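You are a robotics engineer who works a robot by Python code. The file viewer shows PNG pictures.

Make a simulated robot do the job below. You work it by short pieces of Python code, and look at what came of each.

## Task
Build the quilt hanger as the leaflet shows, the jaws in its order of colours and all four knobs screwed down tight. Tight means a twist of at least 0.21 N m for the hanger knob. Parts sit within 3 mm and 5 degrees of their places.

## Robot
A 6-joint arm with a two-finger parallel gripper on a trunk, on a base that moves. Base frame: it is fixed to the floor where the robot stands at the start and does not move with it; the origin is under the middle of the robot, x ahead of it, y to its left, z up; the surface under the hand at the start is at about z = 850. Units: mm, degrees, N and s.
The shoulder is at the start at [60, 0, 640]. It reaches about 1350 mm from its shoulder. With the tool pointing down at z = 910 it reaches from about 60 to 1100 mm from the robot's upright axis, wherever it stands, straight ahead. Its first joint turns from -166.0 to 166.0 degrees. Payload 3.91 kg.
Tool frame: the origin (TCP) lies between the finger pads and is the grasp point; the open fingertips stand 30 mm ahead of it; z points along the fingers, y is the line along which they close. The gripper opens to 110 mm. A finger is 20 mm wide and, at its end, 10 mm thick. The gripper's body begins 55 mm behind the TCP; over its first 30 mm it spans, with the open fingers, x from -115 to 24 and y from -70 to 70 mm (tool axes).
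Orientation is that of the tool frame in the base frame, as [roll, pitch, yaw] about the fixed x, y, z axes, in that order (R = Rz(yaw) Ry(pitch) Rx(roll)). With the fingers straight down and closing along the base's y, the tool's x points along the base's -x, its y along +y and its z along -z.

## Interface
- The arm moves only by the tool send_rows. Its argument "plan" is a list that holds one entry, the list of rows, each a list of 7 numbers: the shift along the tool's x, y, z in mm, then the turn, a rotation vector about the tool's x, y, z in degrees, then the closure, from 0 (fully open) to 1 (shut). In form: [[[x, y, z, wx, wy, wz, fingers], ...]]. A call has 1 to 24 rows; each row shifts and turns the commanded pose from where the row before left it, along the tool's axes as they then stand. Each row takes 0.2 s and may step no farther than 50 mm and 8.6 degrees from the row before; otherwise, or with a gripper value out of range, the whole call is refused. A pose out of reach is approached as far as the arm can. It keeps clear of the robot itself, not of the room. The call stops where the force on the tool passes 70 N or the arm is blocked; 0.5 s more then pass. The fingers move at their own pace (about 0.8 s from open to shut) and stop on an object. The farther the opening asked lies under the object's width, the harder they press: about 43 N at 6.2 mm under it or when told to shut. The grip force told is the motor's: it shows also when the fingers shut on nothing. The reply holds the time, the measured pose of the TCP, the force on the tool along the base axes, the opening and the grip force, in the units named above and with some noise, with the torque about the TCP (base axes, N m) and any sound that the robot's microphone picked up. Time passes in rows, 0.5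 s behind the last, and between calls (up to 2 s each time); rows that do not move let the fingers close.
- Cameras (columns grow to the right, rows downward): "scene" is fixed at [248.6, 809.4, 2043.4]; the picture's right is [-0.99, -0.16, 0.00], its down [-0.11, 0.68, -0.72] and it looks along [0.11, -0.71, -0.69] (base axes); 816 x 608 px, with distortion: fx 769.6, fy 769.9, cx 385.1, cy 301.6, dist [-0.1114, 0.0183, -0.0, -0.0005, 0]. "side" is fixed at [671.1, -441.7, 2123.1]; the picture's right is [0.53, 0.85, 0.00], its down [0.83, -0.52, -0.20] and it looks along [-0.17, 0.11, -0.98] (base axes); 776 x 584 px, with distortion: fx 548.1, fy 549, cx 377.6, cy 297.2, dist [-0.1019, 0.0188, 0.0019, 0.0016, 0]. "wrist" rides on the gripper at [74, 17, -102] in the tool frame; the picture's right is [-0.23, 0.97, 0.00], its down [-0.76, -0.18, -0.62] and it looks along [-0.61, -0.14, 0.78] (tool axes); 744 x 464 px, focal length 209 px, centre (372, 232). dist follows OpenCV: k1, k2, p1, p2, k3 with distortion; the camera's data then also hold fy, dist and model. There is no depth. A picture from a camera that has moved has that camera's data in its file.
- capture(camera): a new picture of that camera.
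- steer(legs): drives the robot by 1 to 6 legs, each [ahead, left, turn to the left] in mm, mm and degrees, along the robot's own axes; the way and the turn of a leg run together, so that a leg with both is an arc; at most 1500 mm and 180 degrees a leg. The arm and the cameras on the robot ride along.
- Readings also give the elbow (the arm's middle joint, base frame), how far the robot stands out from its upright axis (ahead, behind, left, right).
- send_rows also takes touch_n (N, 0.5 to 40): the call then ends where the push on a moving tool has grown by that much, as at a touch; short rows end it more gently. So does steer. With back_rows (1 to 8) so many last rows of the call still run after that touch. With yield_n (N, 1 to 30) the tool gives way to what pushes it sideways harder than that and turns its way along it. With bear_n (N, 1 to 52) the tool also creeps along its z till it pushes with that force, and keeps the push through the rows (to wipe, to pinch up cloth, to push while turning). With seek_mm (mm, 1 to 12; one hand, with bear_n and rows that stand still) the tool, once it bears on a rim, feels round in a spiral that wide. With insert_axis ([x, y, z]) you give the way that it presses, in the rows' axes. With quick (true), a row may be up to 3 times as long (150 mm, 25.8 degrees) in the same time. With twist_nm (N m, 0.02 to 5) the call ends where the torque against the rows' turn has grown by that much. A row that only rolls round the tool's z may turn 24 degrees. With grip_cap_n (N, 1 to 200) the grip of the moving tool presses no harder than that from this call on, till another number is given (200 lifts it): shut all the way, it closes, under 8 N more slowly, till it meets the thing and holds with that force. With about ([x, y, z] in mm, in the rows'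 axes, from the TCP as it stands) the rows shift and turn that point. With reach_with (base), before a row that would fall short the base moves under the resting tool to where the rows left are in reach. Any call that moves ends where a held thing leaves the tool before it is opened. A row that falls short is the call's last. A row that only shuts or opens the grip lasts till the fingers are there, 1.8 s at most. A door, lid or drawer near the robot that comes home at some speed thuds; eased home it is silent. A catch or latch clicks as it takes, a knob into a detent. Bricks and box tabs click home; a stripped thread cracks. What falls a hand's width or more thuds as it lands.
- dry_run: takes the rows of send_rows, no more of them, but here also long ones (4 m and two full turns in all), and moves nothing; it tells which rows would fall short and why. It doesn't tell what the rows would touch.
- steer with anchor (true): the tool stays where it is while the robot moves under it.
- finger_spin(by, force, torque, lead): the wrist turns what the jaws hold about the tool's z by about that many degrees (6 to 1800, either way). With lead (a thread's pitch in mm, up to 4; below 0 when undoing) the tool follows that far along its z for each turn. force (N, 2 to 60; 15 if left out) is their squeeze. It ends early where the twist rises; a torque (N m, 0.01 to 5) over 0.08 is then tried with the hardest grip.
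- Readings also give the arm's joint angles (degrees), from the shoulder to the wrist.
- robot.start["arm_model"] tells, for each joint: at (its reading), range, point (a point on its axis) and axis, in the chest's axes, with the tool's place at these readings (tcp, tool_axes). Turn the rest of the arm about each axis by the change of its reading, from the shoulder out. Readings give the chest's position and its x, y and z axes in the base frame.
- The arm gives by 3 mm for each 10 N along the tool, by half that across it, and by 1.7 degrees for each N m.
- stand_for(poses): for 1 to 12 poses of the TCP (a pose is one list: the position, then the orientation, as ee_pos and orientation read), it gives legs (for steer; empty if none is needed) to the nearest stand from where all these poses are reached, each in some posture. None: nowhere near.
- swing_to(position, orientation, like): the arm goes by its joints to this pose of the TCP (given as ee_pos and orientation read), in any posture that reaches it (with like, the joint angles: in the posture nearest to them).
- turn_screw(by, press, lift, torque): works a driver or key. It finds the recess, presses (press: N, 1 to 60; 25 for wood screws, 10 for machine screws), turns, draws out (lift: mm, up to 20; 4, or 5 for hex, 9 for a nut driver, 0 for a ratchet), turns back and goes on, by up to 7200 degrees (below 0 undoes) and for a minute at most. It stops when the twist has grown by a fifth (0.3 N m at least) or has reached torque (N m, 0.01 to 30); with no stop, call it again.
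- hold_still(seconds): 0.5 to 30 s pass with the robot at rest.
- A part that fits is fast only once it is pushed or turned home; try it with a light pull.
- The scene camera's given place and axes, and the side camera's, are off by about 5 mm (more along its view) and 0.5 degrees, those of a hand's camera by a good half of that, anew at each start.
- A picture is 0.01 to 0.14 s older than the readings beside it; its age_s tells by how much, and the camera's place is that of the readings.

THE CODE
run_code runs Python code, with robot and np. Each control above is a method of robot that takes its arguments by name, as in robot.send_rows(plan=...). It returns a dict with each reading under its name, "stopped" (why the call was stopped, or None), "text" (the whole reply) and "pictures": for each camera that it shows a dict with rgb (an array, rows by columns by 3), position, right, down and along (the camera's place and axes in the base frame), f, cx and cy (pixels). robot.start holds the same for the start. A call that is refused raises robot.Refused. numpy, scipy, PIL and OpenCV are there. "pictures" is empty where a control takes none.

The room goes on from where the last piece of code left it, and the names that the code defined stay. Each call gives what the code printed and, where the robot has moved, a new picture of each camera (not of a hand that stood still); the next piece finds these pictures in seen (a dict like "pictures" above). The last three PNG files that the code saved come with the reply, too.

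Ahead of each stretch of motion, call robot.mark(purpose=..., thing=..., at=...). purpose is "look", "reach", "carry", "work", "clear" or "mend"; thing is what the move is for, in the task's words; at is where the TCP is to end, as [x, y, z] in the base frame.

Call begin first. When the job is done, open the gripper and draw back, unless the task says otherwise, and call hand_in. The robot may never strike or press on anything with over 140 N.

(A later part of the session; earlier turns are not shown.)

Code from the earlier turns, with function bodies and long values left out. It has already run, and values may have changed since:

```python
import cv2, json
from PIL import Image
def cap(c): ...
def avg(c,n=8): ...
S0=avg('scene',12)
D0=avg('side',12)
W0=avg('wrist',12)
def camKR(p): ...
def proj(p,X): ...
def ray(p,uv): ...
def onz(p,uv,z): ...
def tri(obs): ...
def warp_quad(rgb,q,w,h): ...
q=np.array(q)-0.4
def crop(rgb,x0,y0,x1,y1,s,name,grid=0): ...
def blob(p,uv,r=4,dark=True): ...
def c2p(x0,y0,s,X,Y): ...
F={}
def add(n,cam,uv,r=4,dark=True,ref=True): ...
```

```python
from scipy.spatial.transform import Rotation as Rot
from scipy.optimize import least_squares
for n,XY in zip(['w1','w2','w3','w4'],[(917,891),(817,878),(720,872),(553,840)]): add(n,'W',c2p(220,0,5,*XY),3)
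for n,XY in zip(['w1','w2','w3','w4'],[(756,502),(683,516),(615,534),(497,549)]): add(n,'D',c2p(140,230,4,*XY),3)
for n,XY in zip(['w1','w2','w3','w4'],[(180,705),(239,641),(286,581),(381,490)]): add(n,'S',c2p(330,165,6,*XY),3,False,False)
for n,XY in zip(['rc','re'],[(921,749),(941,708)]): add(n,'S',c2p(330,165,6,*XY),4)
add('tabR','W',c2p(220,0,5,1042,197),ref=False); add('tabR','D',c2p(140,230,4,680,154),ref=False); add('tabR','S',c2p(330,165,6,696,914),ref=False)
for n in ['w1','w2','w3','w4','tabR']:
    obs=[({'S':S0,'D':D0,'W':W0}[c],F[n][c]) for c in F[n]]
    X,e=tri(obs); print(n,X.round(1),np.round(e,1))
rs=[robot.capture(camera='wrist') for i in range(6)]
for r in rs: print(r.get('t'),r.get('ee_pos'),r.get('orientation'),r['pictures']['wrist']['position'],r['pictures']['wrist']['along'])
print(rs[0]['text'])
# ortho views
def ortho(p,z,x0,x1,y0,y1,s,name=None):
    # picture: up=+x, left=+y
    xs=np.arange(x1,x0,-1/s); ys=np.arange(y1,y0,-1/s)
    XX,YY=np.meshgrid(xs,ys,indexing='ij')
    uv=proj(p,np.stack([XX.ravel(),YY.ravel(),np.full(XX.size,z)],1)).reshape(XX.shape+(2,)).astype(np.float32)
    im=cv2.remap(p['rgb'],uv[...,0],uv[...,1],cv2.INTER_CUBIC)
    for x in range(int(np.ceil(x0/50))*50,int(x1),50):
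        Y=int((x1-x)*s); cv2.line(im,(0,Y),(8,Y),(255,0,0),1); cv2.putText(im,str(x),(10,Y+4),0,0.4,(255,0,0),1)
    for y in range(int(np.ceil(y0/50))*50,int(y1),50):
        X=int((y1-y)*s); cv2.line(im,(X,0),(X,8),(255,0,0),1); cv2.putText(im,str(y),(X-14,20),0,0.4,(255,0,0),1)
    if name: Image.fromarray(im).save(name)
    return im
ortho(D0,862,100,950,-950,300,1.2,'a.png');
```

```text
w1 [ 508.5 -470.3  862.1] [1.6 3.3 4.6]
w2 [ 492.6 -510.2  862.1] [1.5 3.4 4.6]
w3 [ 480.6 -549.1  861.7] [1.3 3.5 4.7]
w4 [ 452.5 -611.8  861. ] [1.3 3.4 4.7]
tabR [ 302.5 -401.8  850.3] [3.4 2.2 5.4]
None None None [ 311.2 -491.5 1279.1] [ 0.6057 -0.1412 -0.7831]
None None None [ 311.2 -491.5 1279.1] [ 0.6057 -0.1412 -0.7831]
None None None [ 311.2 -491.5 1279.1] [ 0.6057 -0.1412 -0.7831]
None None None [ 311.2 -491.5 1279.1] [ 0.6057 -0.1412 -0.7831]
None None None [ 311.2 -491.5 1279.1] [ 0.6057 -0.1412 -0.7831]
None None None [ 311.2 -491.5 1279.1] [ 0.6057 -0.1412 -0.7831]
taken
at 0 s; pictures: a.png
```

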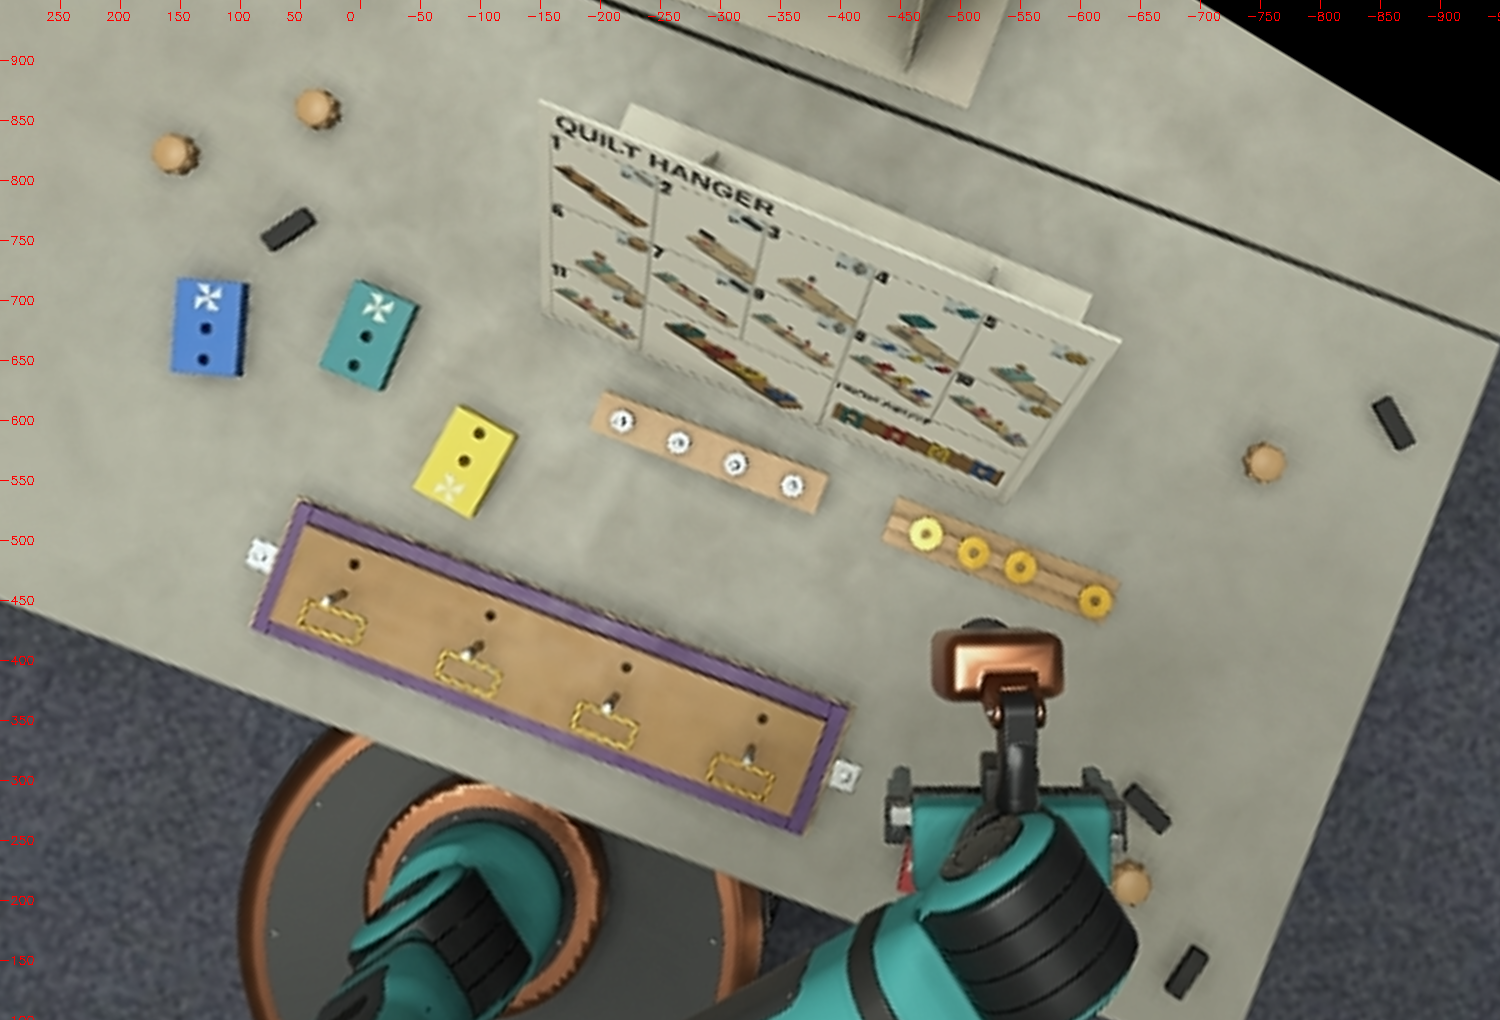

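```python
def corr(p,d):
    # fixed camera corrected by d=[rotvec(deg, camera axes), shift(mm, camera axes)]
    K,R,ds,C=camKR(p); q=dict(p)
    U,_,Vt=np.linalg.svd(R); R=U@Vt
    R2=Rot.from_rotvec(np.radians(d[:3])).as_matrix()@R
    q['right'],q['down'],q['along']=R2; q['position']=C+R.T@d[3:6]
    return q
VIEWS={'S':S0,'D':D0,'W':W0}
def BA(F,VIEWS,extra=None,verbose=True,sig_w=(0.04,0.15)):
    names=[n for n in F if len(F[n])>=2]
    wv=[v for v in VIEWS if v[0]=='W']
    X0=np.array([tri([(VIEWS[c],F[n][c]) for c in F[n]])[0] for n in names])
    def unpack(x):
        cams={}
        for v in VIEWS:
            if v[0]=='S': cams[v]=corr(VIEWS[v],x[0:6])
            elif v[0]=='D': cams[v]=corr(VIEWS[v],x[6:12])
            else:
                i=wv.index(v); cams[v]=corr(VIEWS[v],x[12:18]+x[18+6*i:24+6*i])
        X=x[18+6*len(wv):].reshape(-1,3)
        return cams,dict(zip(names,X))
    def res(x):
        cams,X=unpack(x); r=[]
        for v in VIEWS:
            ns=[n for n in names if v in F[n]]
            if ns:
                e=proj(cams[v],[X[n] for n in ns])-np.array([F[n][v] for n in ns])
                r+=list((e/(0.35 if v[0]=='W' else 0.2)).ravel())
        r+=list(x[0:3]/0.35)+list(x[3:6]/[4,4,7])+list(x[6:9]/0.35)+list(x[9:12]/[4,4,7])+list(x[12:15]/0.25)+list(x[15:18]/[2.5,2.5,3.5])
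        for i in range(len(wv)): r+=list(x[18+6*i:21+6*i]/sig_w[0])+list(x[21+6*i:24+6*i]/sig_w[1])
        if extra: r+=extra(X)
        return np.array(r)
    x0=np.concatenate([np.zeros(18+6*len(wv)),X0.ravel()])
    s=least_squares(res,x0,loss='soft_l1',f_scale=2)
    cams,X=unpack(s.x)
    if verbose:
        print('S',s.x[:6].round(2),'D',s.x[6:12].round(2),'W',s.x[12:18].round(2),'cost',round(s.cost,1),len(s.fun)-len(s.x))
        for n in names: print(n,X[n].round(1),{c:round(float(np.linalg.norm(proj(cams[c],X[n])[0]-F[n][c])),1) for c in F[n]})
    return cams,X,s
def extra(X):
    r=[]
    for g in (['h1','h2','h3','h4'],['yc','ye','tc','te','bc','be','rc','re'],['w1','w2','w3','w4']):
        g=[n for n in g if n in X]
        z=np.array([X[n][2] for n in g]); r+=list((z-z.mean())/0.15)
    return r
cams,X,sol=BA(F,VIEWS,extra)
Sc,Dc,Wc=cams['S'],cams['D'],cams['W']
print([np.linalg.norm(X['h%d'%i]-X['h%d'%(i+1)]).round(2) for i in (1,2,3)],[np.linalg.norm(X[a+'c']-X[a+'e']).round(2) for a in 'ytb'])
d=X['h1']-X['h4']; print(np.degrees(np.arctan2(d[1],d[0]))-90)
```

```text
S [-0.18 -0.21  0.33  1.52  0.83  0.75] D [-0.09  0.04  0.09  0.69  0.77 -0.17] W [ 0.13  0.12 -0.2  -0.08  0.39 -0.24] cost 3.6 59
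h1 [4.806e+02 6.000e-01 8.768e+02] {'S': 0.1, 'D': 0.1, 'W': 0.2}
h2 [ 438.4 -111.7  876.8] {'S': 0.0, 'D': 0.0, 'W': 0.0}
h3 [ 395.9 -224.   876.8] {'S': 0.0, 'D': 0.1, 'W': 0.1}
h4 [ 353.7 -336.1  876.8] {'S': 0.0, 'D': 0.0, 'W': 0.0}
yc [565.5 -87.8 868.9] {'D': 0.0, 'W': 0.2, 'S': 0.1}
ye [ 588.2 -100.1  868.9] {'D': 0.1, 'W': 0.2, 'S': 0.1}
tc [668.3  -6.3 868.9] {'D': 0.1, 'W': 0.1, 'S': 0.1}
te [644.4   3.8 868.9] {'D': 0.1, 'W': 0.2, 'S': 0.1}
bc [674.9 126.7 868.9] {'D': 0.1, 'W': 0.1, 'S': 0.0}
be [649.  128.6 868.9] {'D': 0.0, 'W': 0.1, 'S': 0.0}
w1 [ 505.3 -470.9  868.2] {'W': 0.1, 'D': 0.0, 'S': 0.0}
w2 [ 489.6 -510.6  868.2] {'W': 0.1, 'D': 0.1, 'S': 0.1}
w3 [ 477.6 -549.   868.2] {'W': 0.1, 'D': 0.1, 'S': 0.0}
w4 [ 449.7 -611.   868.2] {'W': 0.0, 'D': 0.0, 'S': 0.1}
tabR [ 300.7 -402.8  856.2] {'W': 0.1, 'D': 0.1, 'S': 0.1}
[np.float64(119.96), np.float64(120.08), np.float64(119.8)] [np.float64(25.83), np.float64(26.0), np.float64(26.02)]
-20.644767405514045
at 0 s; pictures: none, as the robot has not moved
```

```python
np.set_printoptions(suppress=True,precision=1,linewidth=160)
A=np.radians(-20.64); U=np.array([np.cos(A),np.sin(A),0]); V=np.array([-np.sin(A),np.cos(A),0]); Z=np.array([0,0,1.])
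def zat(p,uv,xy):
    C,v=ray(p,uv); t=np.dot(np.array(xy[:2])-C[:2],v[:2])/np.dot(v[:2],v[:2]); return (C+t*v)[2]
f=lambda XY:c2p(100,380,6,*XY)
for nm,top,bot in [('teal',[(741,221),(930,330),(822,446),(629,335)],(824,473)),('blue',[(538,584),(781,643),(716,792),(466,735)],(717,819)),('yel',[(1131,69),(1309,185),(1198,287),(1019,174)],(1199,317))]:
    c=np.array([onz(Sc,f(t),868.9) for t in top]); print(nm,c.mean(0),[np.linalg.norm(c[i]-c[i-1]).round(1) for i in range(4)],'bottom z',zat(Sc,f(bot),c[2]))
print('red',onz(Sc,F['rc']['S'],868.9),onz(Sc,F['re']['S'],868.9))
def orthoB(p,z,c,hu,hv,s):
    # bar-aligned ortho: up=U, left=V ; centre c
    us=np.arange(hu,-hu-1e-6,-1/s); vs=np.arange(hv,-hv-1e-6,-1/s)
    UU,VV=np.meshgrid(us,vs,indexing='ij')
    Pw=np.array([c[0],c[1],z])+UU.reshape(-1,1)*U+VV.reshape(-1,1)*V
    uv=proj(p,Pw).reshape(UU.shape+(2,)).astype(np.float32)
    im=cv2.remap(p['rgb'],uv[...,0],uv[...,1],cv2.INTER_CUBIC)
    for u in range(-int(hu)//10*10,int(hu)+1,10):
        Y=int(round((hu-u)*s)); cv2.line(im,(0,Y),(6,Y),(255,0,0),1); cv2.putText(im,str(u),(8,Y+4),0,0.35,(255,0,0),1)
    for v in range(-int(hv)//10*10,int(hv)+1,10):
        Xp=int(round((hv-v)*s)); cv2.line(im,(Xp,0),(Xp,6),(255,0,0),1); cv2.putText(im,str(v),(Xp-8,18),0,0.35,(255,0,0),1)
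    return im
ims=[np.hstack([orthoB(p,876.8,X[h]-26*U,50,40,6) for p in (Sc,Dc,Wc)]) for h in ('h1','h4')]
Image.fromarray(np.vstack(ims)).save('a.png')
# stud tops, pin tops
g=lambda XY:c2p(280,290,5.5,*XY)
for i,(sx,dx,wx) in enumerate([((316,846),(719,183),(1345,351)),((504,597),(470,229),(1040,298)),((673,376),(214,275),(728,242)),((826,174),None,(392,183))]):
    obs=[(Sc,g(sx)),(Wc,c2p(400,0,4,*wx))]+([(Dc,c2p(350,190,5,*dx))] if dx else [])
    T,e=tri(obs); print('stud',i+1,T,np.round(e,1),(T-X['h%d'%(i+1)])@U,(T-X['h%d'%(i+1)])@V)
for i,(sx,dx) in enumerate([((272,697),(467,711)),((437,517),(361,732)),((594,347),(254,753)),((746,177),(146,775))]):
    T,e=tri([(Sc,c2p(270,295,12,*sx)),(Dc,c2p(350,190,5,*dx))]); print('pin collar top',i+1,T,np.round(e,1))
    print('   tip z',zat(Sc,c2p(270,295,12,*[(266,650),(430,468),(590,297),(744,124)][i]),T),' collar bottom front z',zat(Sc,c2p(270,295,12,*[(276,780),(441,598),(598,422),(749,250)][i]),T+np.array([-1.5,9,0])))
for nm,sx,dx in [('k1',f((166,348)),c2p(350,190,5,1231,890)),('k2',f((129,684)),c2p(350,190,5,1384,687)),('k3',c2p(330,165,6,166,244),c2p(140,230,4,380,857)),('k4',c2p(330,165,6,974,498),c2p(140,230,4,257,236))]:
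    T,e=tri([(Sc,sx),(Dc,dx)]); print(nm,T,np.round(e,1))
for nm,sx,dx in [('p1',f((440,476)),c2p(350,190,5,1146,684)),('p2',c2p(330,165,6,826,477),c2p(140,230,4,289,336)),('p3',c2p(330,165,6,141,106),c2p(140,230,4,248,1008))]:
    T,e=tri([(Sc,sx),(Dc,dx)]); print(nm,T,np.round(e,1))
# leaflet
for nm,sx,dx in [('TL',(47,558),(62,273)),('TR',(712,42),(1204,73)),('BR',(1003,607),(1178,448)),('BL',(437,1177),(283,600))]:
    T,e=tri([(Sc,c2p(155,145,5,*sx)),(Dc,c2p(295,340,5,1249-dx[0],649-dx[1]))]); print(nm,T,np.round(e,1),(T-X['h1'])@U,(T-X['h1'])@V)
```

```text
teal [668.1  -6.5 868.9] [np.float64(54.0), np.float64(78.5), np.float64(52.7), np.float64(78.4)] bottom z 855.1168935386972
blue [674.7 126.7 868.9] [np.float64(54.1), np.float64(78.8), np.float64(52.3), np.float64(78.6)] bottom z 855.0853481233605
yel [563.9 -87.1 868.9] [np.float64(55.0), np.float64(78.2), np.float64(52.6), np.float64(76.1)] bottom z 853.4161348648074
red [ 225.5 -492.3  868.9] [ 219.  -517.1  868.9]
stud 1 [456.3  10.4 915.4] [0.7 1.2 1.4] -26.166795802812093 0.6438193978883554
stud 2 [ 413.9 -102.3  914.3] [0.5 0.4 0.8] -26.244923718438198 0.15386162456779592
stud 3 [ 371.2 -214.2  914.1] [0.2 0.3 0.4] -26.53084637704702 0.43594540417940086
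stud 4 [ 329.3 -326.4  913.3] [0.2 0.2] -26.287100301697087 0.515617340231274
pin collar top 1 [ 599.3 -220.7  881.3] [0.1 0.1]
   tip z 893.0586756405751  collar bottom front z 870.1583449059392
pin collar top 2 [ 581.5 -267.2  881.1] [0.3 0.3]
   tip z 893.4392687200923  collar bottom front z 870.1730660057569
pin collar top 3 [ 563.9 -313.6  880.1] [0.1 0.1]
   tip z 892.6662950225573  collar bottom front z 870.3601969155654
pin collar top 4 [ 546.4 -360.8  880.1] [0.2 0.2]
   tip z 893.3460769132673  collar bottom front z 870.4863645731757
k1 [856.5  35.8 871.6] [0.1 0.1]
k2 [819.4 154.5 872.3] [0. 0.]
k3 [ 564.5 -752.8  872.7] [0.5 0.5]
k4 [ 214.4 -642.3  871.2] [0.2 0.2]
p1 [757.6  61.3 863.5] [0.2 0.2]
p2 [ 274.6 -655.9  862.6] [0.5 0.5]
p3 [ 596.6 -859.6  867. ] [0.9 0.9]
TL [ 825.8 -208.6 1118.3] [0.1 0.1] 396.7837736795072 -74.0773417426827
TR [ 666.3 -595.1 1117.1] [1. 1.] 383.729160719274 -492.0416422151337
BR [ 528.3 -538.7  855.6] [0.4 0.4] 234.78125991862848 -487.8622106655702
BL [ 687.9 -150.6  858.3] [0.2 0.2] 247.353111377786 -68.45375721449786
at 0 s; pictures: a.png
```

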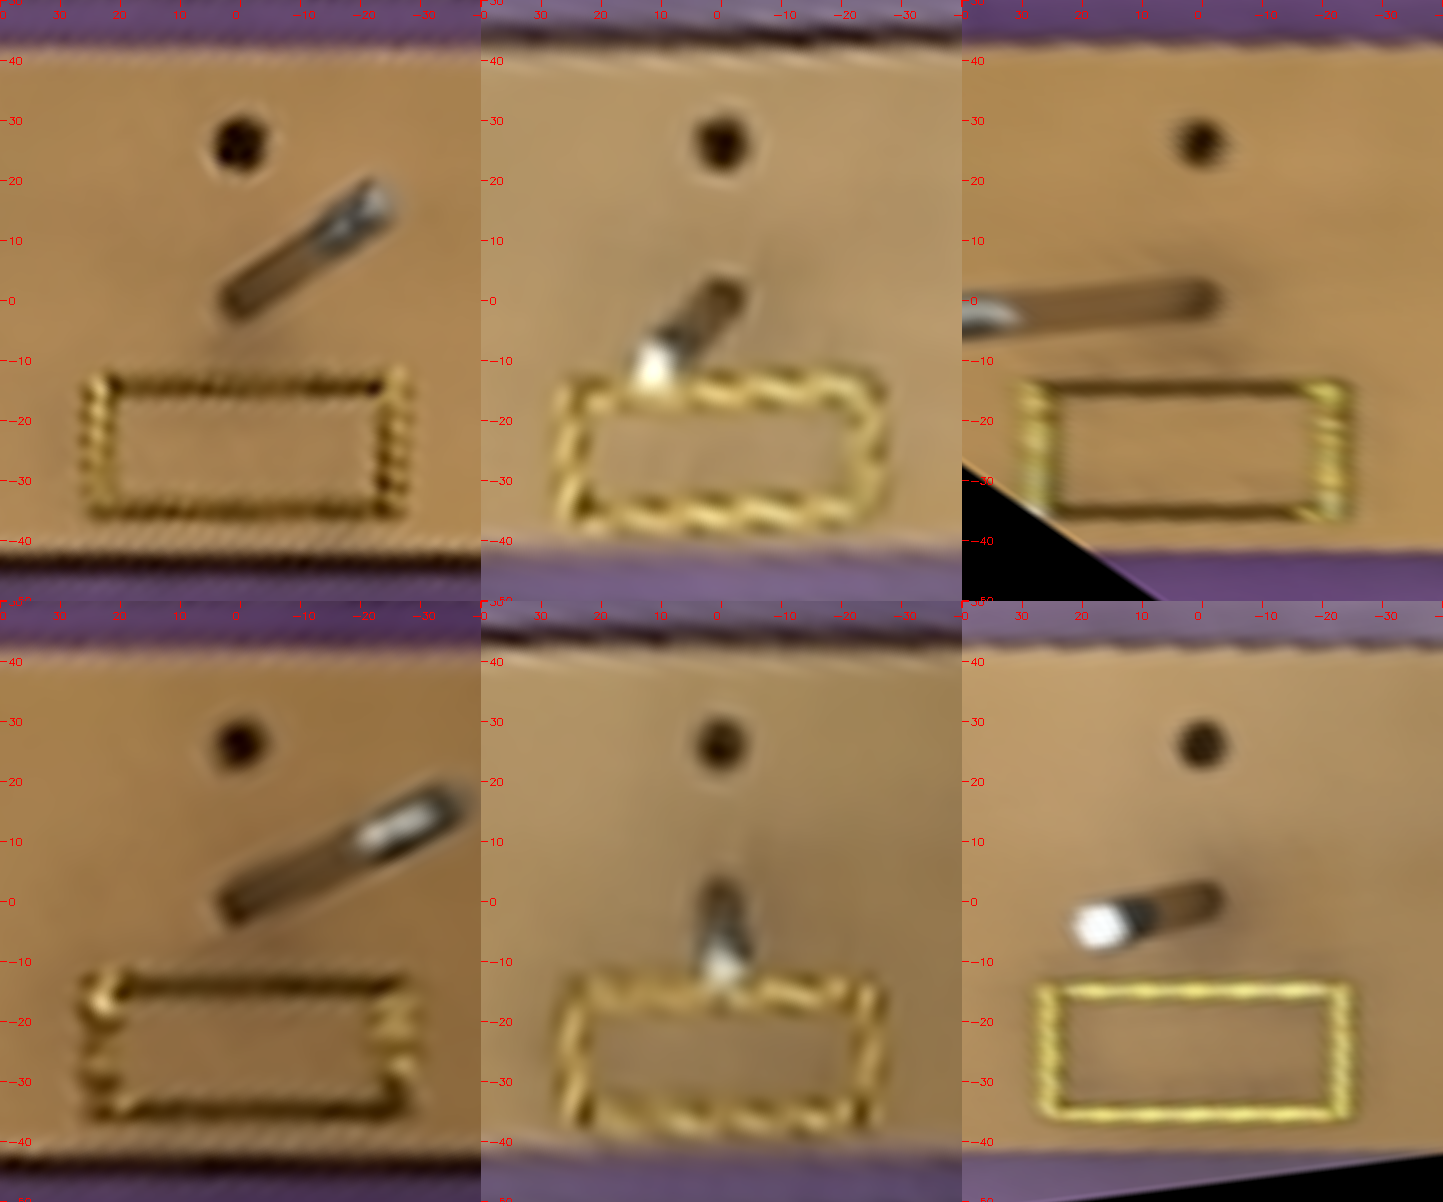

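```python
crop(S0['rgb'],350,85,450,200,9,'a.png',10)
p4=onz(Dc,c2p(140,230,4,138,176),864.5); print(p4)
PADS={'p1':onz(Dc,c2p(350,190,5,1146,684),864.5),'p2':onz(Dc,c2p(140,230,4,289,336),864.5),'p3':onz(Dc,c2p(140,230,4,248,1008),864.5),'p4':p4}
ims=[np.hstack([orthoB(p,864.5,PADS[k],32,32,7) for p in (Sc,Dc,Wc)]) for k in ('p1','p2')]
Image.fromarray(np.vstack(ims)).save('b.png')
def rectfit(p,c,z,h=34,s=6,thr=None):
    us=np.arange(-h,h,1/s); XX,YY=np.meshgrid(us+c[0],us+c[1],indexing='ij')
    uv=proj(p,np.stack([XX.ravel(),YY.ravel(),np.full(XX.size,z)],1)).reshape(XX.shape+(2,)).astype(np.float32)
    im=cv2.remap(p['rgb'],uv[...,0],uv[...,1],cv2.INTER_CUBIC).astype(float).mean(2)
    t=thr or (np.percentile(im,5)+np.percentile(im,60))/2
    n,lab=cv2.connectedComponents((im<t).astype(np.uint8)); m=lab==lab[len(us)//2,len(us)//2]
    pts=np.stack([XX[m],YY[m]],1); cc=pts.mean(0); w,v=np.linalg.eigh(np.cov(pts.T))
    return cc,np.sqrt(12*w),np.degrees(np.arctan2(v[1,1],v[0,1]))%180
for k in PADS: print(k,rectfit(Dc,PADS[k],860))
```

```text
[ 140.6 -688.1  864.5]
p1 (array([757.5,  61.3]), array([18.6, 45.8]), np.float64(122.94756109436669))
p2 (array([ 272.8, -644.3]), array([42.5, 52.6]), np.float64(79.18352284104799))
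p3 (array([ 597.3, -860.8]), array([18.4, 45.5]), np.float64(30.07834010189427))
p4 (array([ 138.8, -689. ]), array([19.6, 44.7]), np.float64(146.51955854307846))
at 0 s; pictures: a.png, b.png
```

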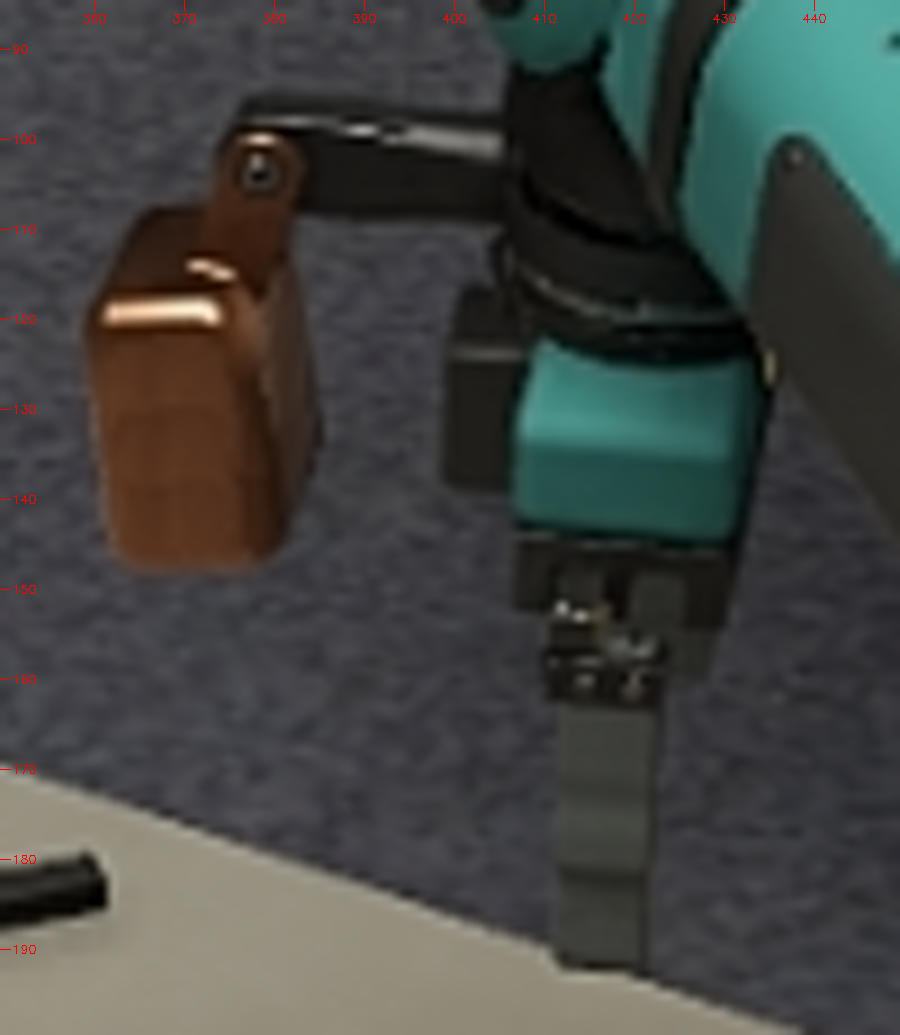

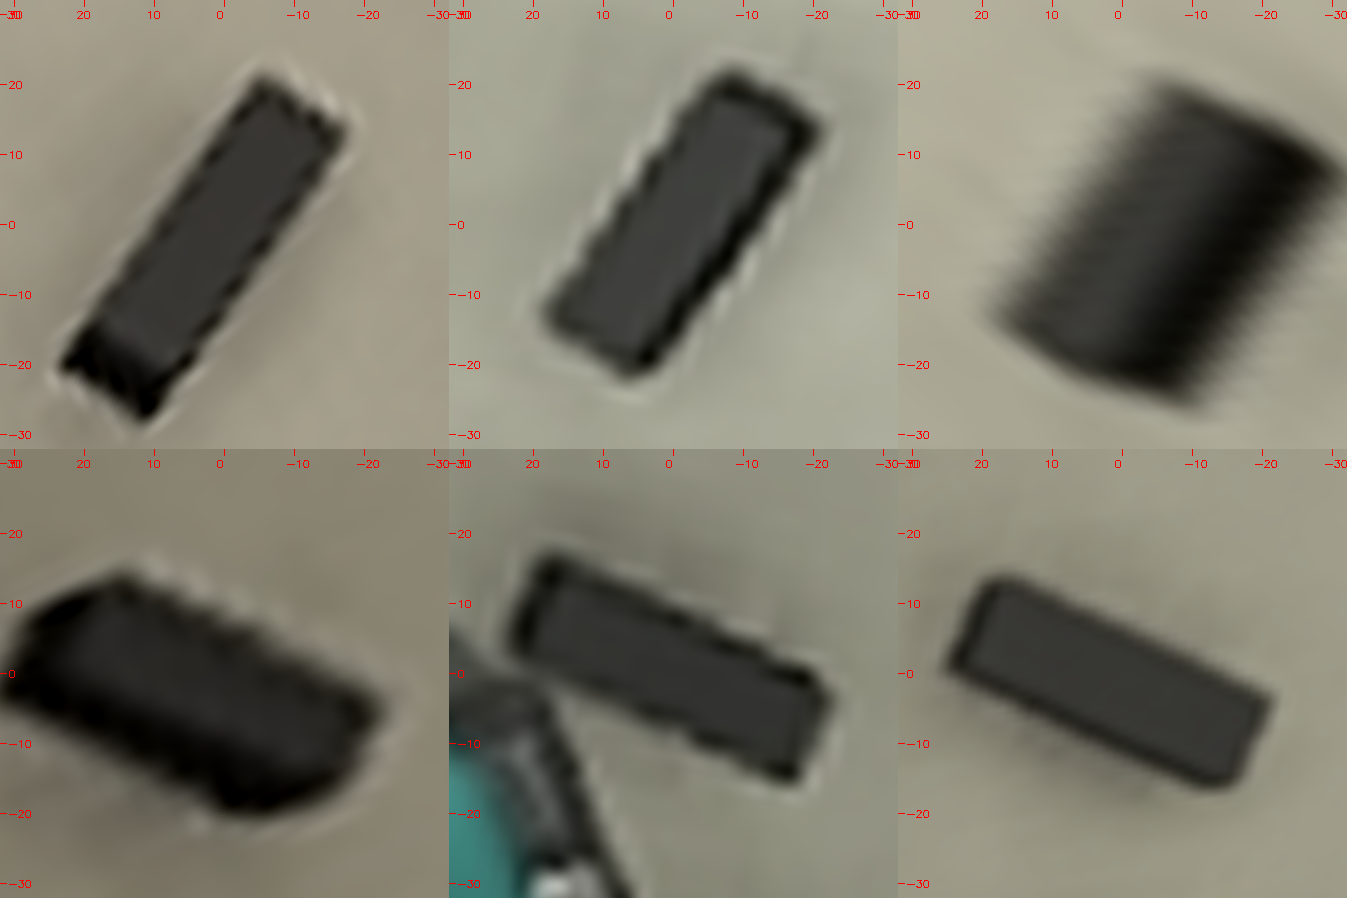

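```python
from scipy.spatial.transform import Slerp
ST={'r':robot.start}
def Rt(psi): return Rot.from_euler('z',psi,degrees=True).as_matrix()@np.diag([-1.,1,-1])
def pose(r=None):
    r=r or ST['r']; return np.array(r['ee_pos'],float),Rot.from_euler('xyz',r['orientation'],degrees=True).as_matrix()
def psi_of(R): return np.degrees(np.arctan2(-R[0,1],R[1,1]))
def clo(mm): return float(np.clip(1-mm/110,0,1))
ST['g']=0.0; ST['psi']=0.0
def brief(r):
    p,R=pose(r)
    print('t',r['t'],'pos',r['ee_pos'],'ori',r['orientation'],'psi %.2f'%psi_of(R),'F',r['contact_force'],'T',r['ft_torque'],'open',r['opening'],'grip',r['grip_force'],'j',r['joint angles'],'stopped',r['stopped'])
    known=('t:','ee_pos','orientation','contact_force','ft_torque','opening','grip_force','joint angles','elbow','robot x','stands out','chest')
    for l in r['text'].split('\n'):
        if not l.startswith(known): print('   >',l)
def to_rows(poses,start=None):
    p,R=start or pose(); rows=[]
    for (q,Q,g) in poses:
        d=R.T@(np.array(q)-p); w=Rot.from_matrix(R.T@Q).as_rotvec(degrees=True)
        rows.append([float(x) for x in (*d,*w,g)]); p,R=np.array(q,float),Q
    return rows
def send(poses,**kw):
    rows=to_rows(poses)
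    r=robot.send_rows(plan=[rows],**kw); ST['r']=r; ST['g']=rows[-1][6]
    ps=psi_of(pose(r)[1]); ref=ST.get('psi_goal',ST['psi']); ST['psi']=ref+(ps-ref+180)%360-180
    brief(r); return r
def round_path(pts,rad):
    pts=[np.array(p,float) for p in pts]; out=[pts[0]]
    for i in range(1,len(pts)-1):
        a,b,c=pts[i-1],pts[i],pts[i+1]; la,lc=np.linalg.norm(b-a),np.linalg.norm(c-b)
        ra=min(rad,la*(0.8 if i==1 else 0.5)); rc=min(rad*1.5,lc*(0.8 if i==len(pts)-2 else 0.5))
        s,e=b+(a-b)*ra/la,b+(c-b)*rc/lc
        for t in np.linspace(0,1,15): out.append((1-t)**2*s+2*t*(1-t)*b+t*t*e)
    out.append(pts[-1]); out=np.array(out)
    s=np.concatenate([[0],np.cumsum(np.linalg.norm(np.diff(out,axis=0),axis=1))])
    return out,s
def trap(t,a=0.25):
    t=np.clip(t,0,1); v=1/(1-a)
    return np.where(t<a,0.5*v*t*t/a,np.where(t>1-a,1-0.5*v*(1-t)**2/a,v*(t-a/2)))
def flow(via,psi,g=None,rad=40,free0=0,free1=0,vmax=46,wmax=8.3,nmin=3,nmax=24):
    # smooth path through via points; turn and finger change happen after free0 mm and till free1 mm before the end
    p,R=pose(); psi0=ST['psi']; g0=ST['g']; g=g0 if g is None else g
    P_,s=round_path([p]+list(via),rad); L=s[-1]
    tilt=Rot.from_matrix(Rt(psi0).T@R).as_rotvec()
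    for n in range(nmin,80):
        t=np.arange(n+1)/n; sl=trap(t,min(0.35,3.0/n))*L
        i0=np.searchsorted(sl,free0) if free0 else 0; i1=n if not free1 else np.searchsorted(sl,L-free1)-1
        if i1<=i0: continue
        ph=trap((np.arange(n+1)-i0)/(i1-i0),min(0.3,1.5/(i1-i0)))
        if np.diff(sl).max()<=vmax and np.abs(np.diff(ph)*(psi-psi0)).max()<=wmax: break
    Q=np.stack([np.interp(sl,s,P_[:,k]) for k in range(3)],1)
    ST['psi_goal']=psi
    return [(Q[i],Rt(psi0+(psi-psi0)*ph[i])@Rot.from_rotvec(tilt*(1-ph[i])).as_matrix(),float(g0+(g-g0)*ph[i])) for i in range(1,n+1)]
def wshot(name,n=6):
    p=avg('wrist',n); p['tcp'],p['Rt']=pose(); VIEWS[name]=p; return p
tgt=np.array([274,-656,945.])
ps=flow([tgt+[0,0,70],tgt],-45.4,clo(66),rad=60)
print(len(ps)); print(robot.dry_run(plan=[to_rows(ps)])['text'])
robot.mark(purpose='reach',thing='pad',at=[274,-656,888])
r=send(ps)
w=wshot('W1')
```

```text
10
every row is in reach
t 3.5 pos [271.0, -656.4, 947.5] ori [-180.0, 0.0, 134.6] psi -45.40 F [0.3, -0.1, 0.6] T [0.01, -0.03, -0.01] open 65.8 grip 0.0 j [72.2, 9.3, 0.0, 92.1, -0.1, 78.5, -26.8] stopped None
   > joints allow a turn about the tool's z of: [200.0, -140.0]
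at 4 s; pictures: scene, wrist, side
```

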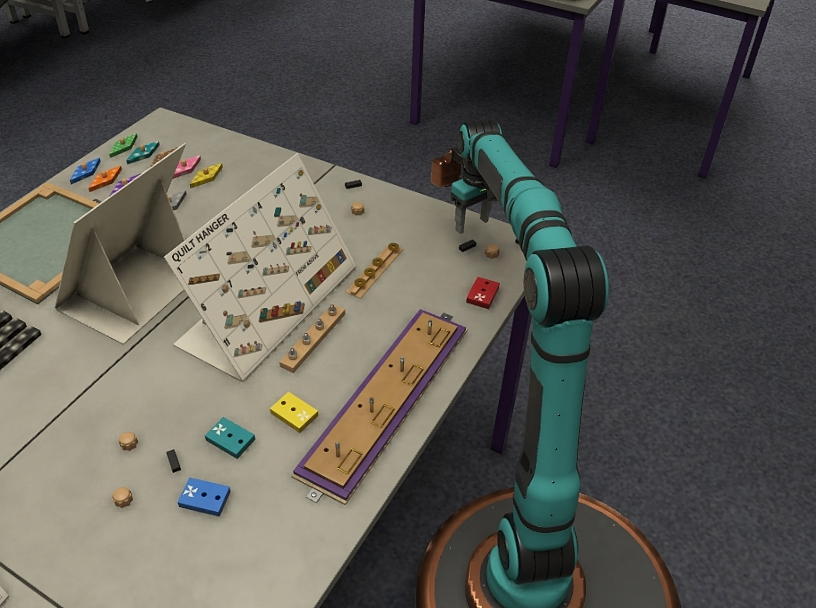

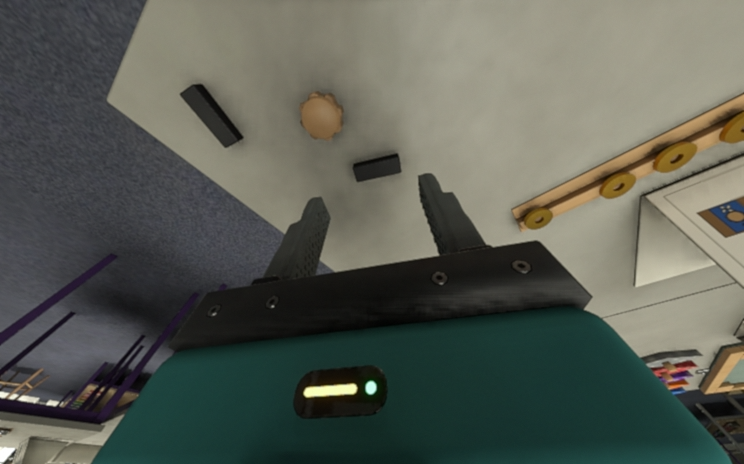

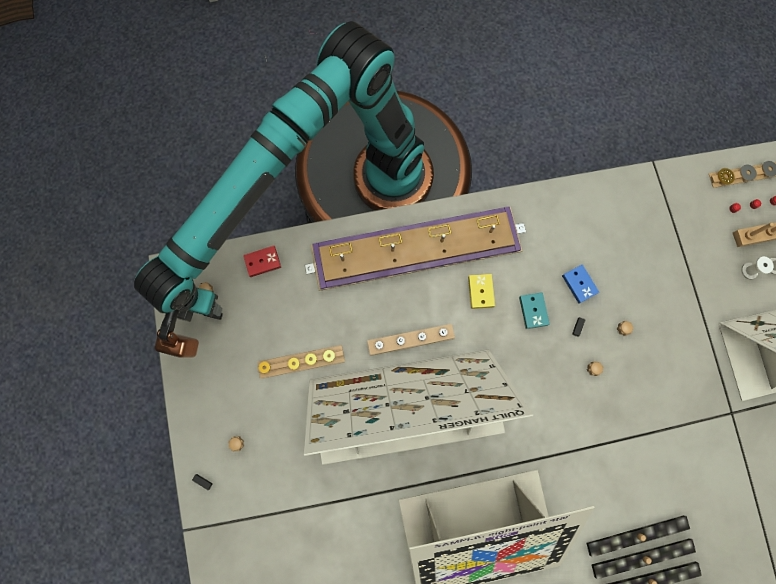

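```python
W0['tcp'],W0['Rt']=pose(robot.start)
np.set_printoptions(suppress=True,precision=2,linewidth=160)
for p in (W0,w):
    K,R,d,C=camKR(p); print(p['Rt'].T@(C-p['tcp']),(R@p['Rt']*100))
print(r['text'])
for c in r['pictures']: print(c,r['pictures'][c]['position'],r['pictures'][c]['age_s'])
print(w['position'])
def draw(p,pts,x0,y0,x1,y1,s,name,grid=20,lines=None):
    crop(p['rgb'],x0,y0,x1,y1,s,name,grid); im=np.array(Image.open(name))
    T=lambda uv:(int(round(((uv[0]-x0+0.5)*s-0.5)*16)),int(round(((uv[1]-y0+0.5)*s-0.5)*16)))
    if len(pts):
        for uv in proj(p,pts): cv2.circle(im,T(uv),32,(255,0,255),-1,cv2.LINE_AA,4)
    for L in (lines or []):
        uv=proj(p,L)
        for i in range(len(uv)-1): cv2.line(im,T(uv[i]),T(uv[i+1]),(0,255,0),1,cv2.LINE_AA,4)
    Image.fromarray(im).save(name); return im
def tips(p,op):
    return [p['tcp']+p['Rt']@np.array([x,s*(op/2+t),30]) for x in (-10,10) for s in (-1,1) for t in (0,10)]
draw(w,tips(w,65.8),280,80,480,260,7,'a.png')
draw(W0,tips(W0,110.1),260,150,500,270,6,'b.png')
crop(w['rgb'],500,80,744,250,6,'c.png',20)
```

```text
[  74.48   16.68 -103.04] [[-22.73  97.38   0.11]
 [-76.14 -17.71 -62.36]
 [-60.71 -14.26  78.18]]
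[  73.16   16.81 -102.9 ] [[-22.55  97.42   0.16]
 [-76.32 -17.56 -62.18]
 [-60.56 -14.14  78.31]]
t: 3.5
ee_pos: [271.0, -656.4, 947.5]
orientation: [-180.0, 0.0, 134.6]
contact_force: [0.3, -0.1, 0.6]
ft_torque: [0.01, -0.03, -0.01]
opening: 65.8
grip_force: 0.0
joint angles: [72.2, 9.3, 0.0, 92.1, -0.1, 78.5, -26.8]
elbow: [102.7, -131.5, 1219.6]
joints allow a turn about the tool's z of: [200.0, -140.0]
robot x, y, heading: [-3.7, 0.5, 0.1]
stands out: [384.0, 305.0, 305.0, 764.0]
chest position: [60.7, -2.9, 639.0]
chest axes: [[1.0, 0.0, -0.0018], [0.0, 1.0, 0.0027], [0.0018, -0.0027, 1.0]]
[ 231.6 -592.5 1050.4]
at 4 s; pictures: a.png, b.png, c.png
```

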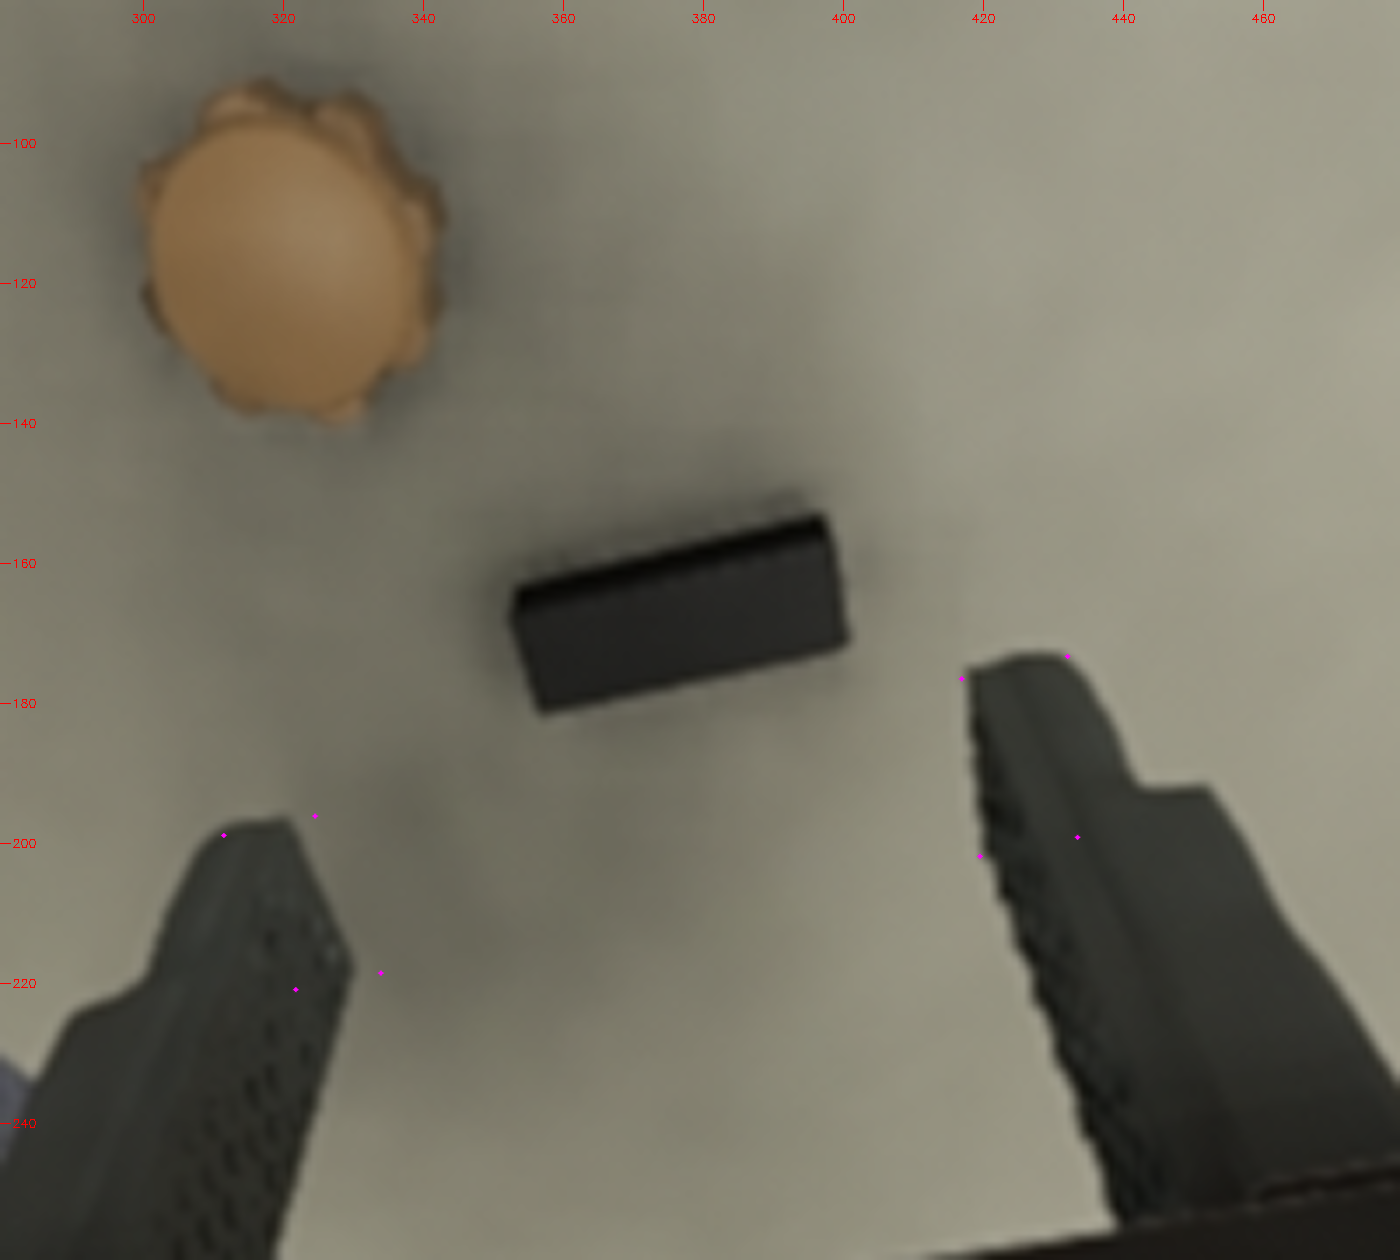

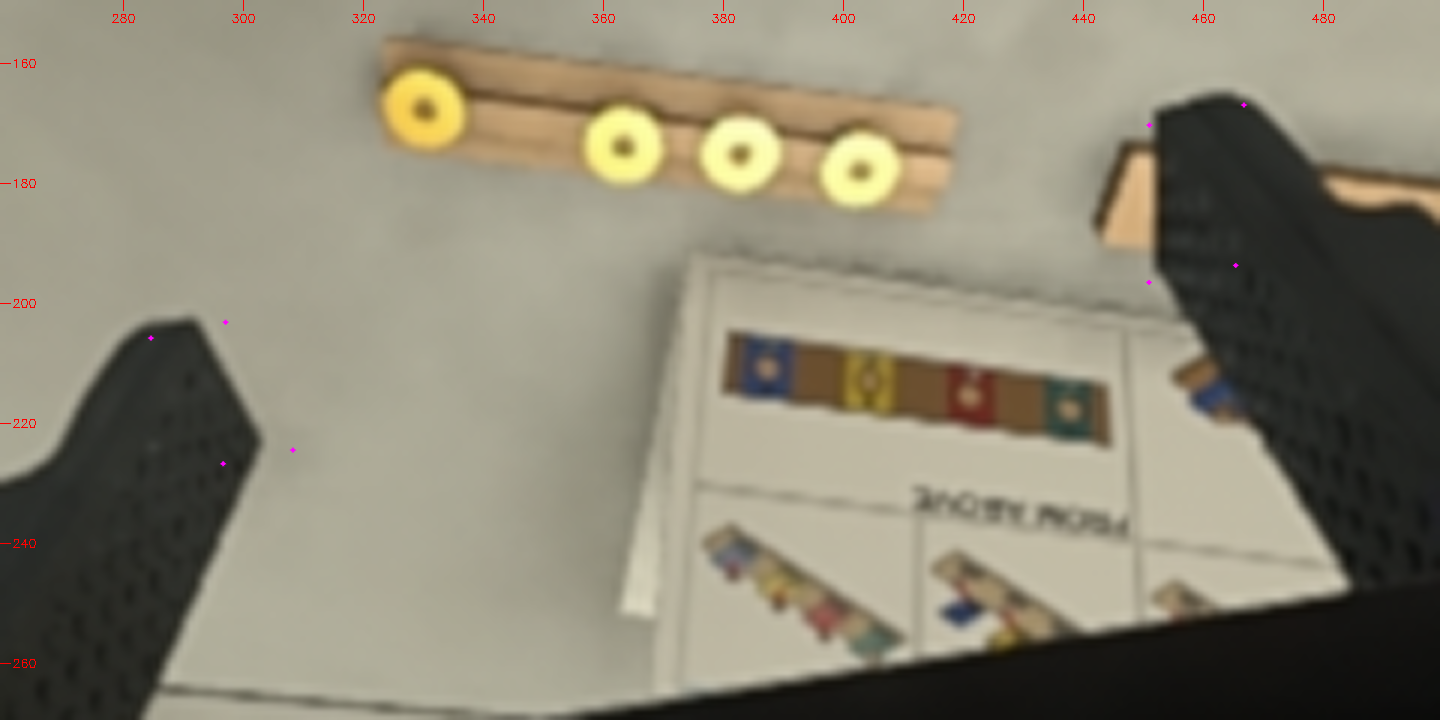

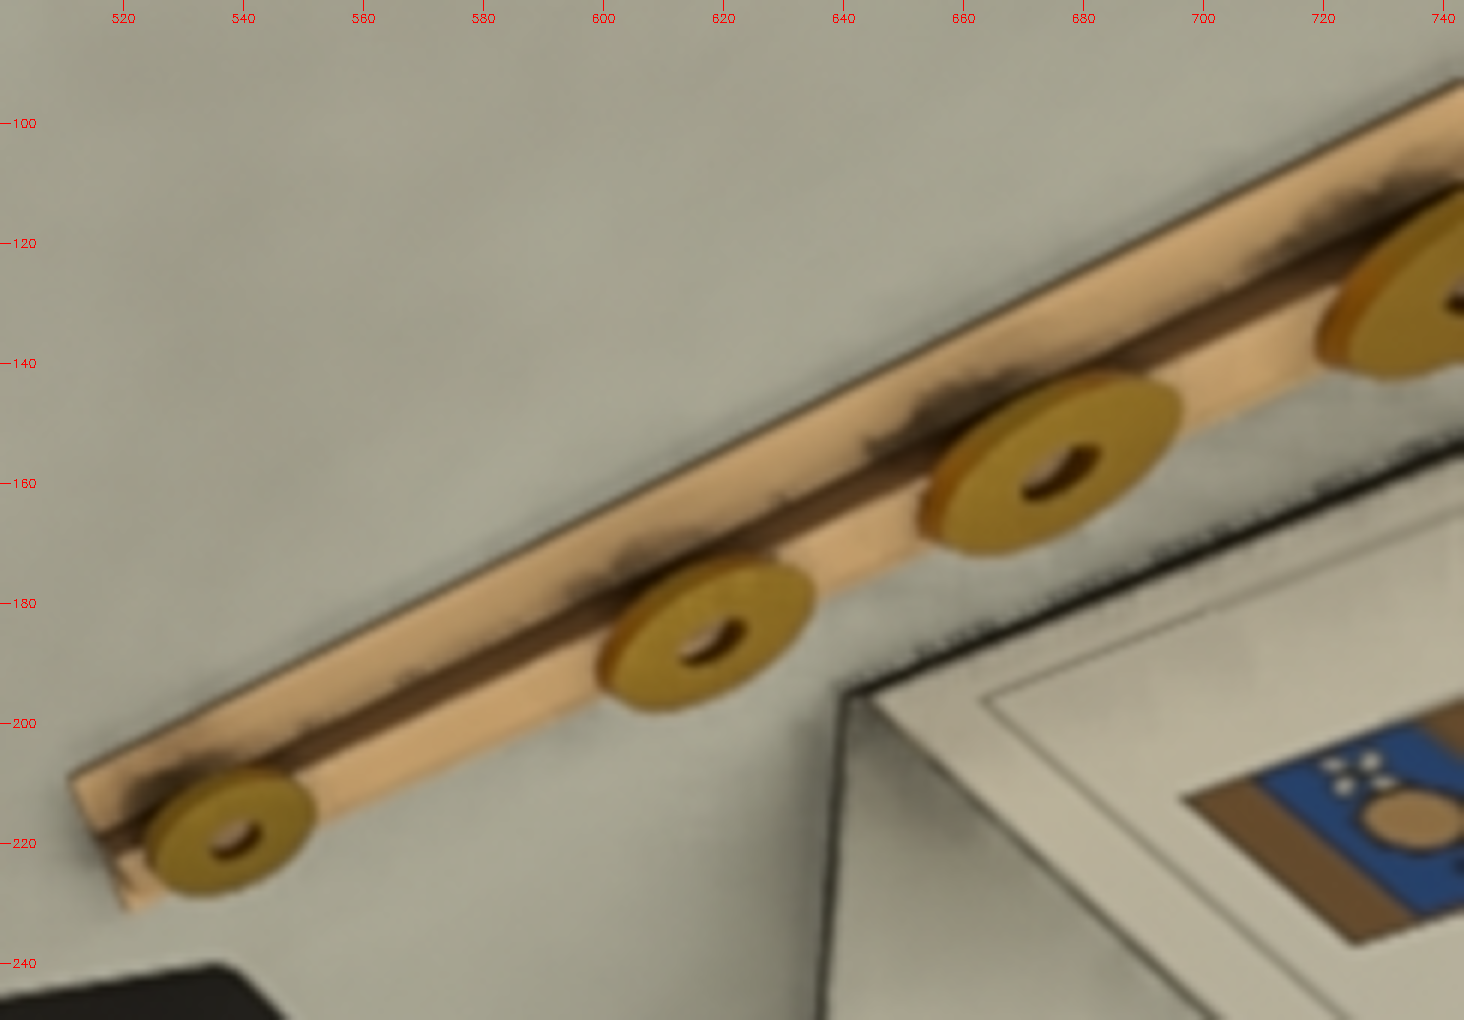

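```python
MS=[]
def logmount(p):
    K,R,d,C=camKR(p); MS.append((p['Rt'].T@(C-p['tcp']),R@p['Rt']))
logmount(W0); logmount(w)
def mount():
    t=np.mean([m[0] for m in MS],0); 
    n=len(MS); t=np.clip(t,[73.5,16.5,-102.5],[74.5,17.5,-101.5])
    U_,_,Vt=np.linalg.svd(np.mean([m[1] for m in MS],0)); return t,U_@Vt
def toolpose(p):
    K,R,d,C=camKR(p); U_,_,Vt=np.linalg.svd(R); R=U_@Vt
    t,M=mount(); Rtool=R.T@M; return C-Rtool@t,Rtool
print(toolpose(W0)[0],toolpose(w)[0],psi_of(toolpose(w)[1]))
D1=avg('side',8); S1=avg('scene',8)
ca=lambda XY:np.array(c2p(280,80,7,*XY)); cb=lambda XY:np.array(c2p(260,150,6,*XY)); cc=lambda XY:np.array(c2p(500,80,6,*XY))
FING=[('W1',65.8,10,-1,ca((288,817))),('W1',65.8,-10,-1,ca((354,966))),('W1',65.8,10,1,ca((966,667))),
      ('W',110.1,10,-1,cb((194,317))),('W',110.1,-10,-1,cb((262,441))),('W',110.1,10,1,cb((1155,111))),('W',110.1,-10,1,cb((1156,268)))]
F['w4']['W1']=cc((236,841)); F['w3']['W1']=cc((712,642)); F['w2']['W1']=cc((1061,473))
F['rc']['D']=blob(D1,(262,260.5),3); F['re']['D']=blob(D1,(251.5,263.5),3)
print(F['rc'],F['re'])
# pad p2 top corners
F['p2a']={'W1':ca((508,616)),'W':np.array(c2p(220,0,5,150,316))*0+np.array(c2p(220,0,5,161,264))}
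F['p2b']={'W1':ca((541,717)),'W':np.array(c2p(220,0,5,150,317))}
F['p2c']={'W1':ca((852,644)),'W':np.array(c2p(220,0,5,288,407))}
crop(w['rgb'],90,60,290,200,6,'a.png',20)
crop(D1['rgb'],135,235,335,300,7,'b.png',10)
crop(W0['rgb'],235,40,295,95,14,'c.png',10)
```

```text
[ 384.94 -508.14 1176.53] [ 271.49 -656.7   947.82] -45.34599332680117
{'S': array([482.97, 289.41]), 'D': array([260.57, 259.94])} {'S': array([486.52, 282.52]), 'D': array([250.32, 263.57])}
at 4 s; pictures: a.png, b.png, c.png
```

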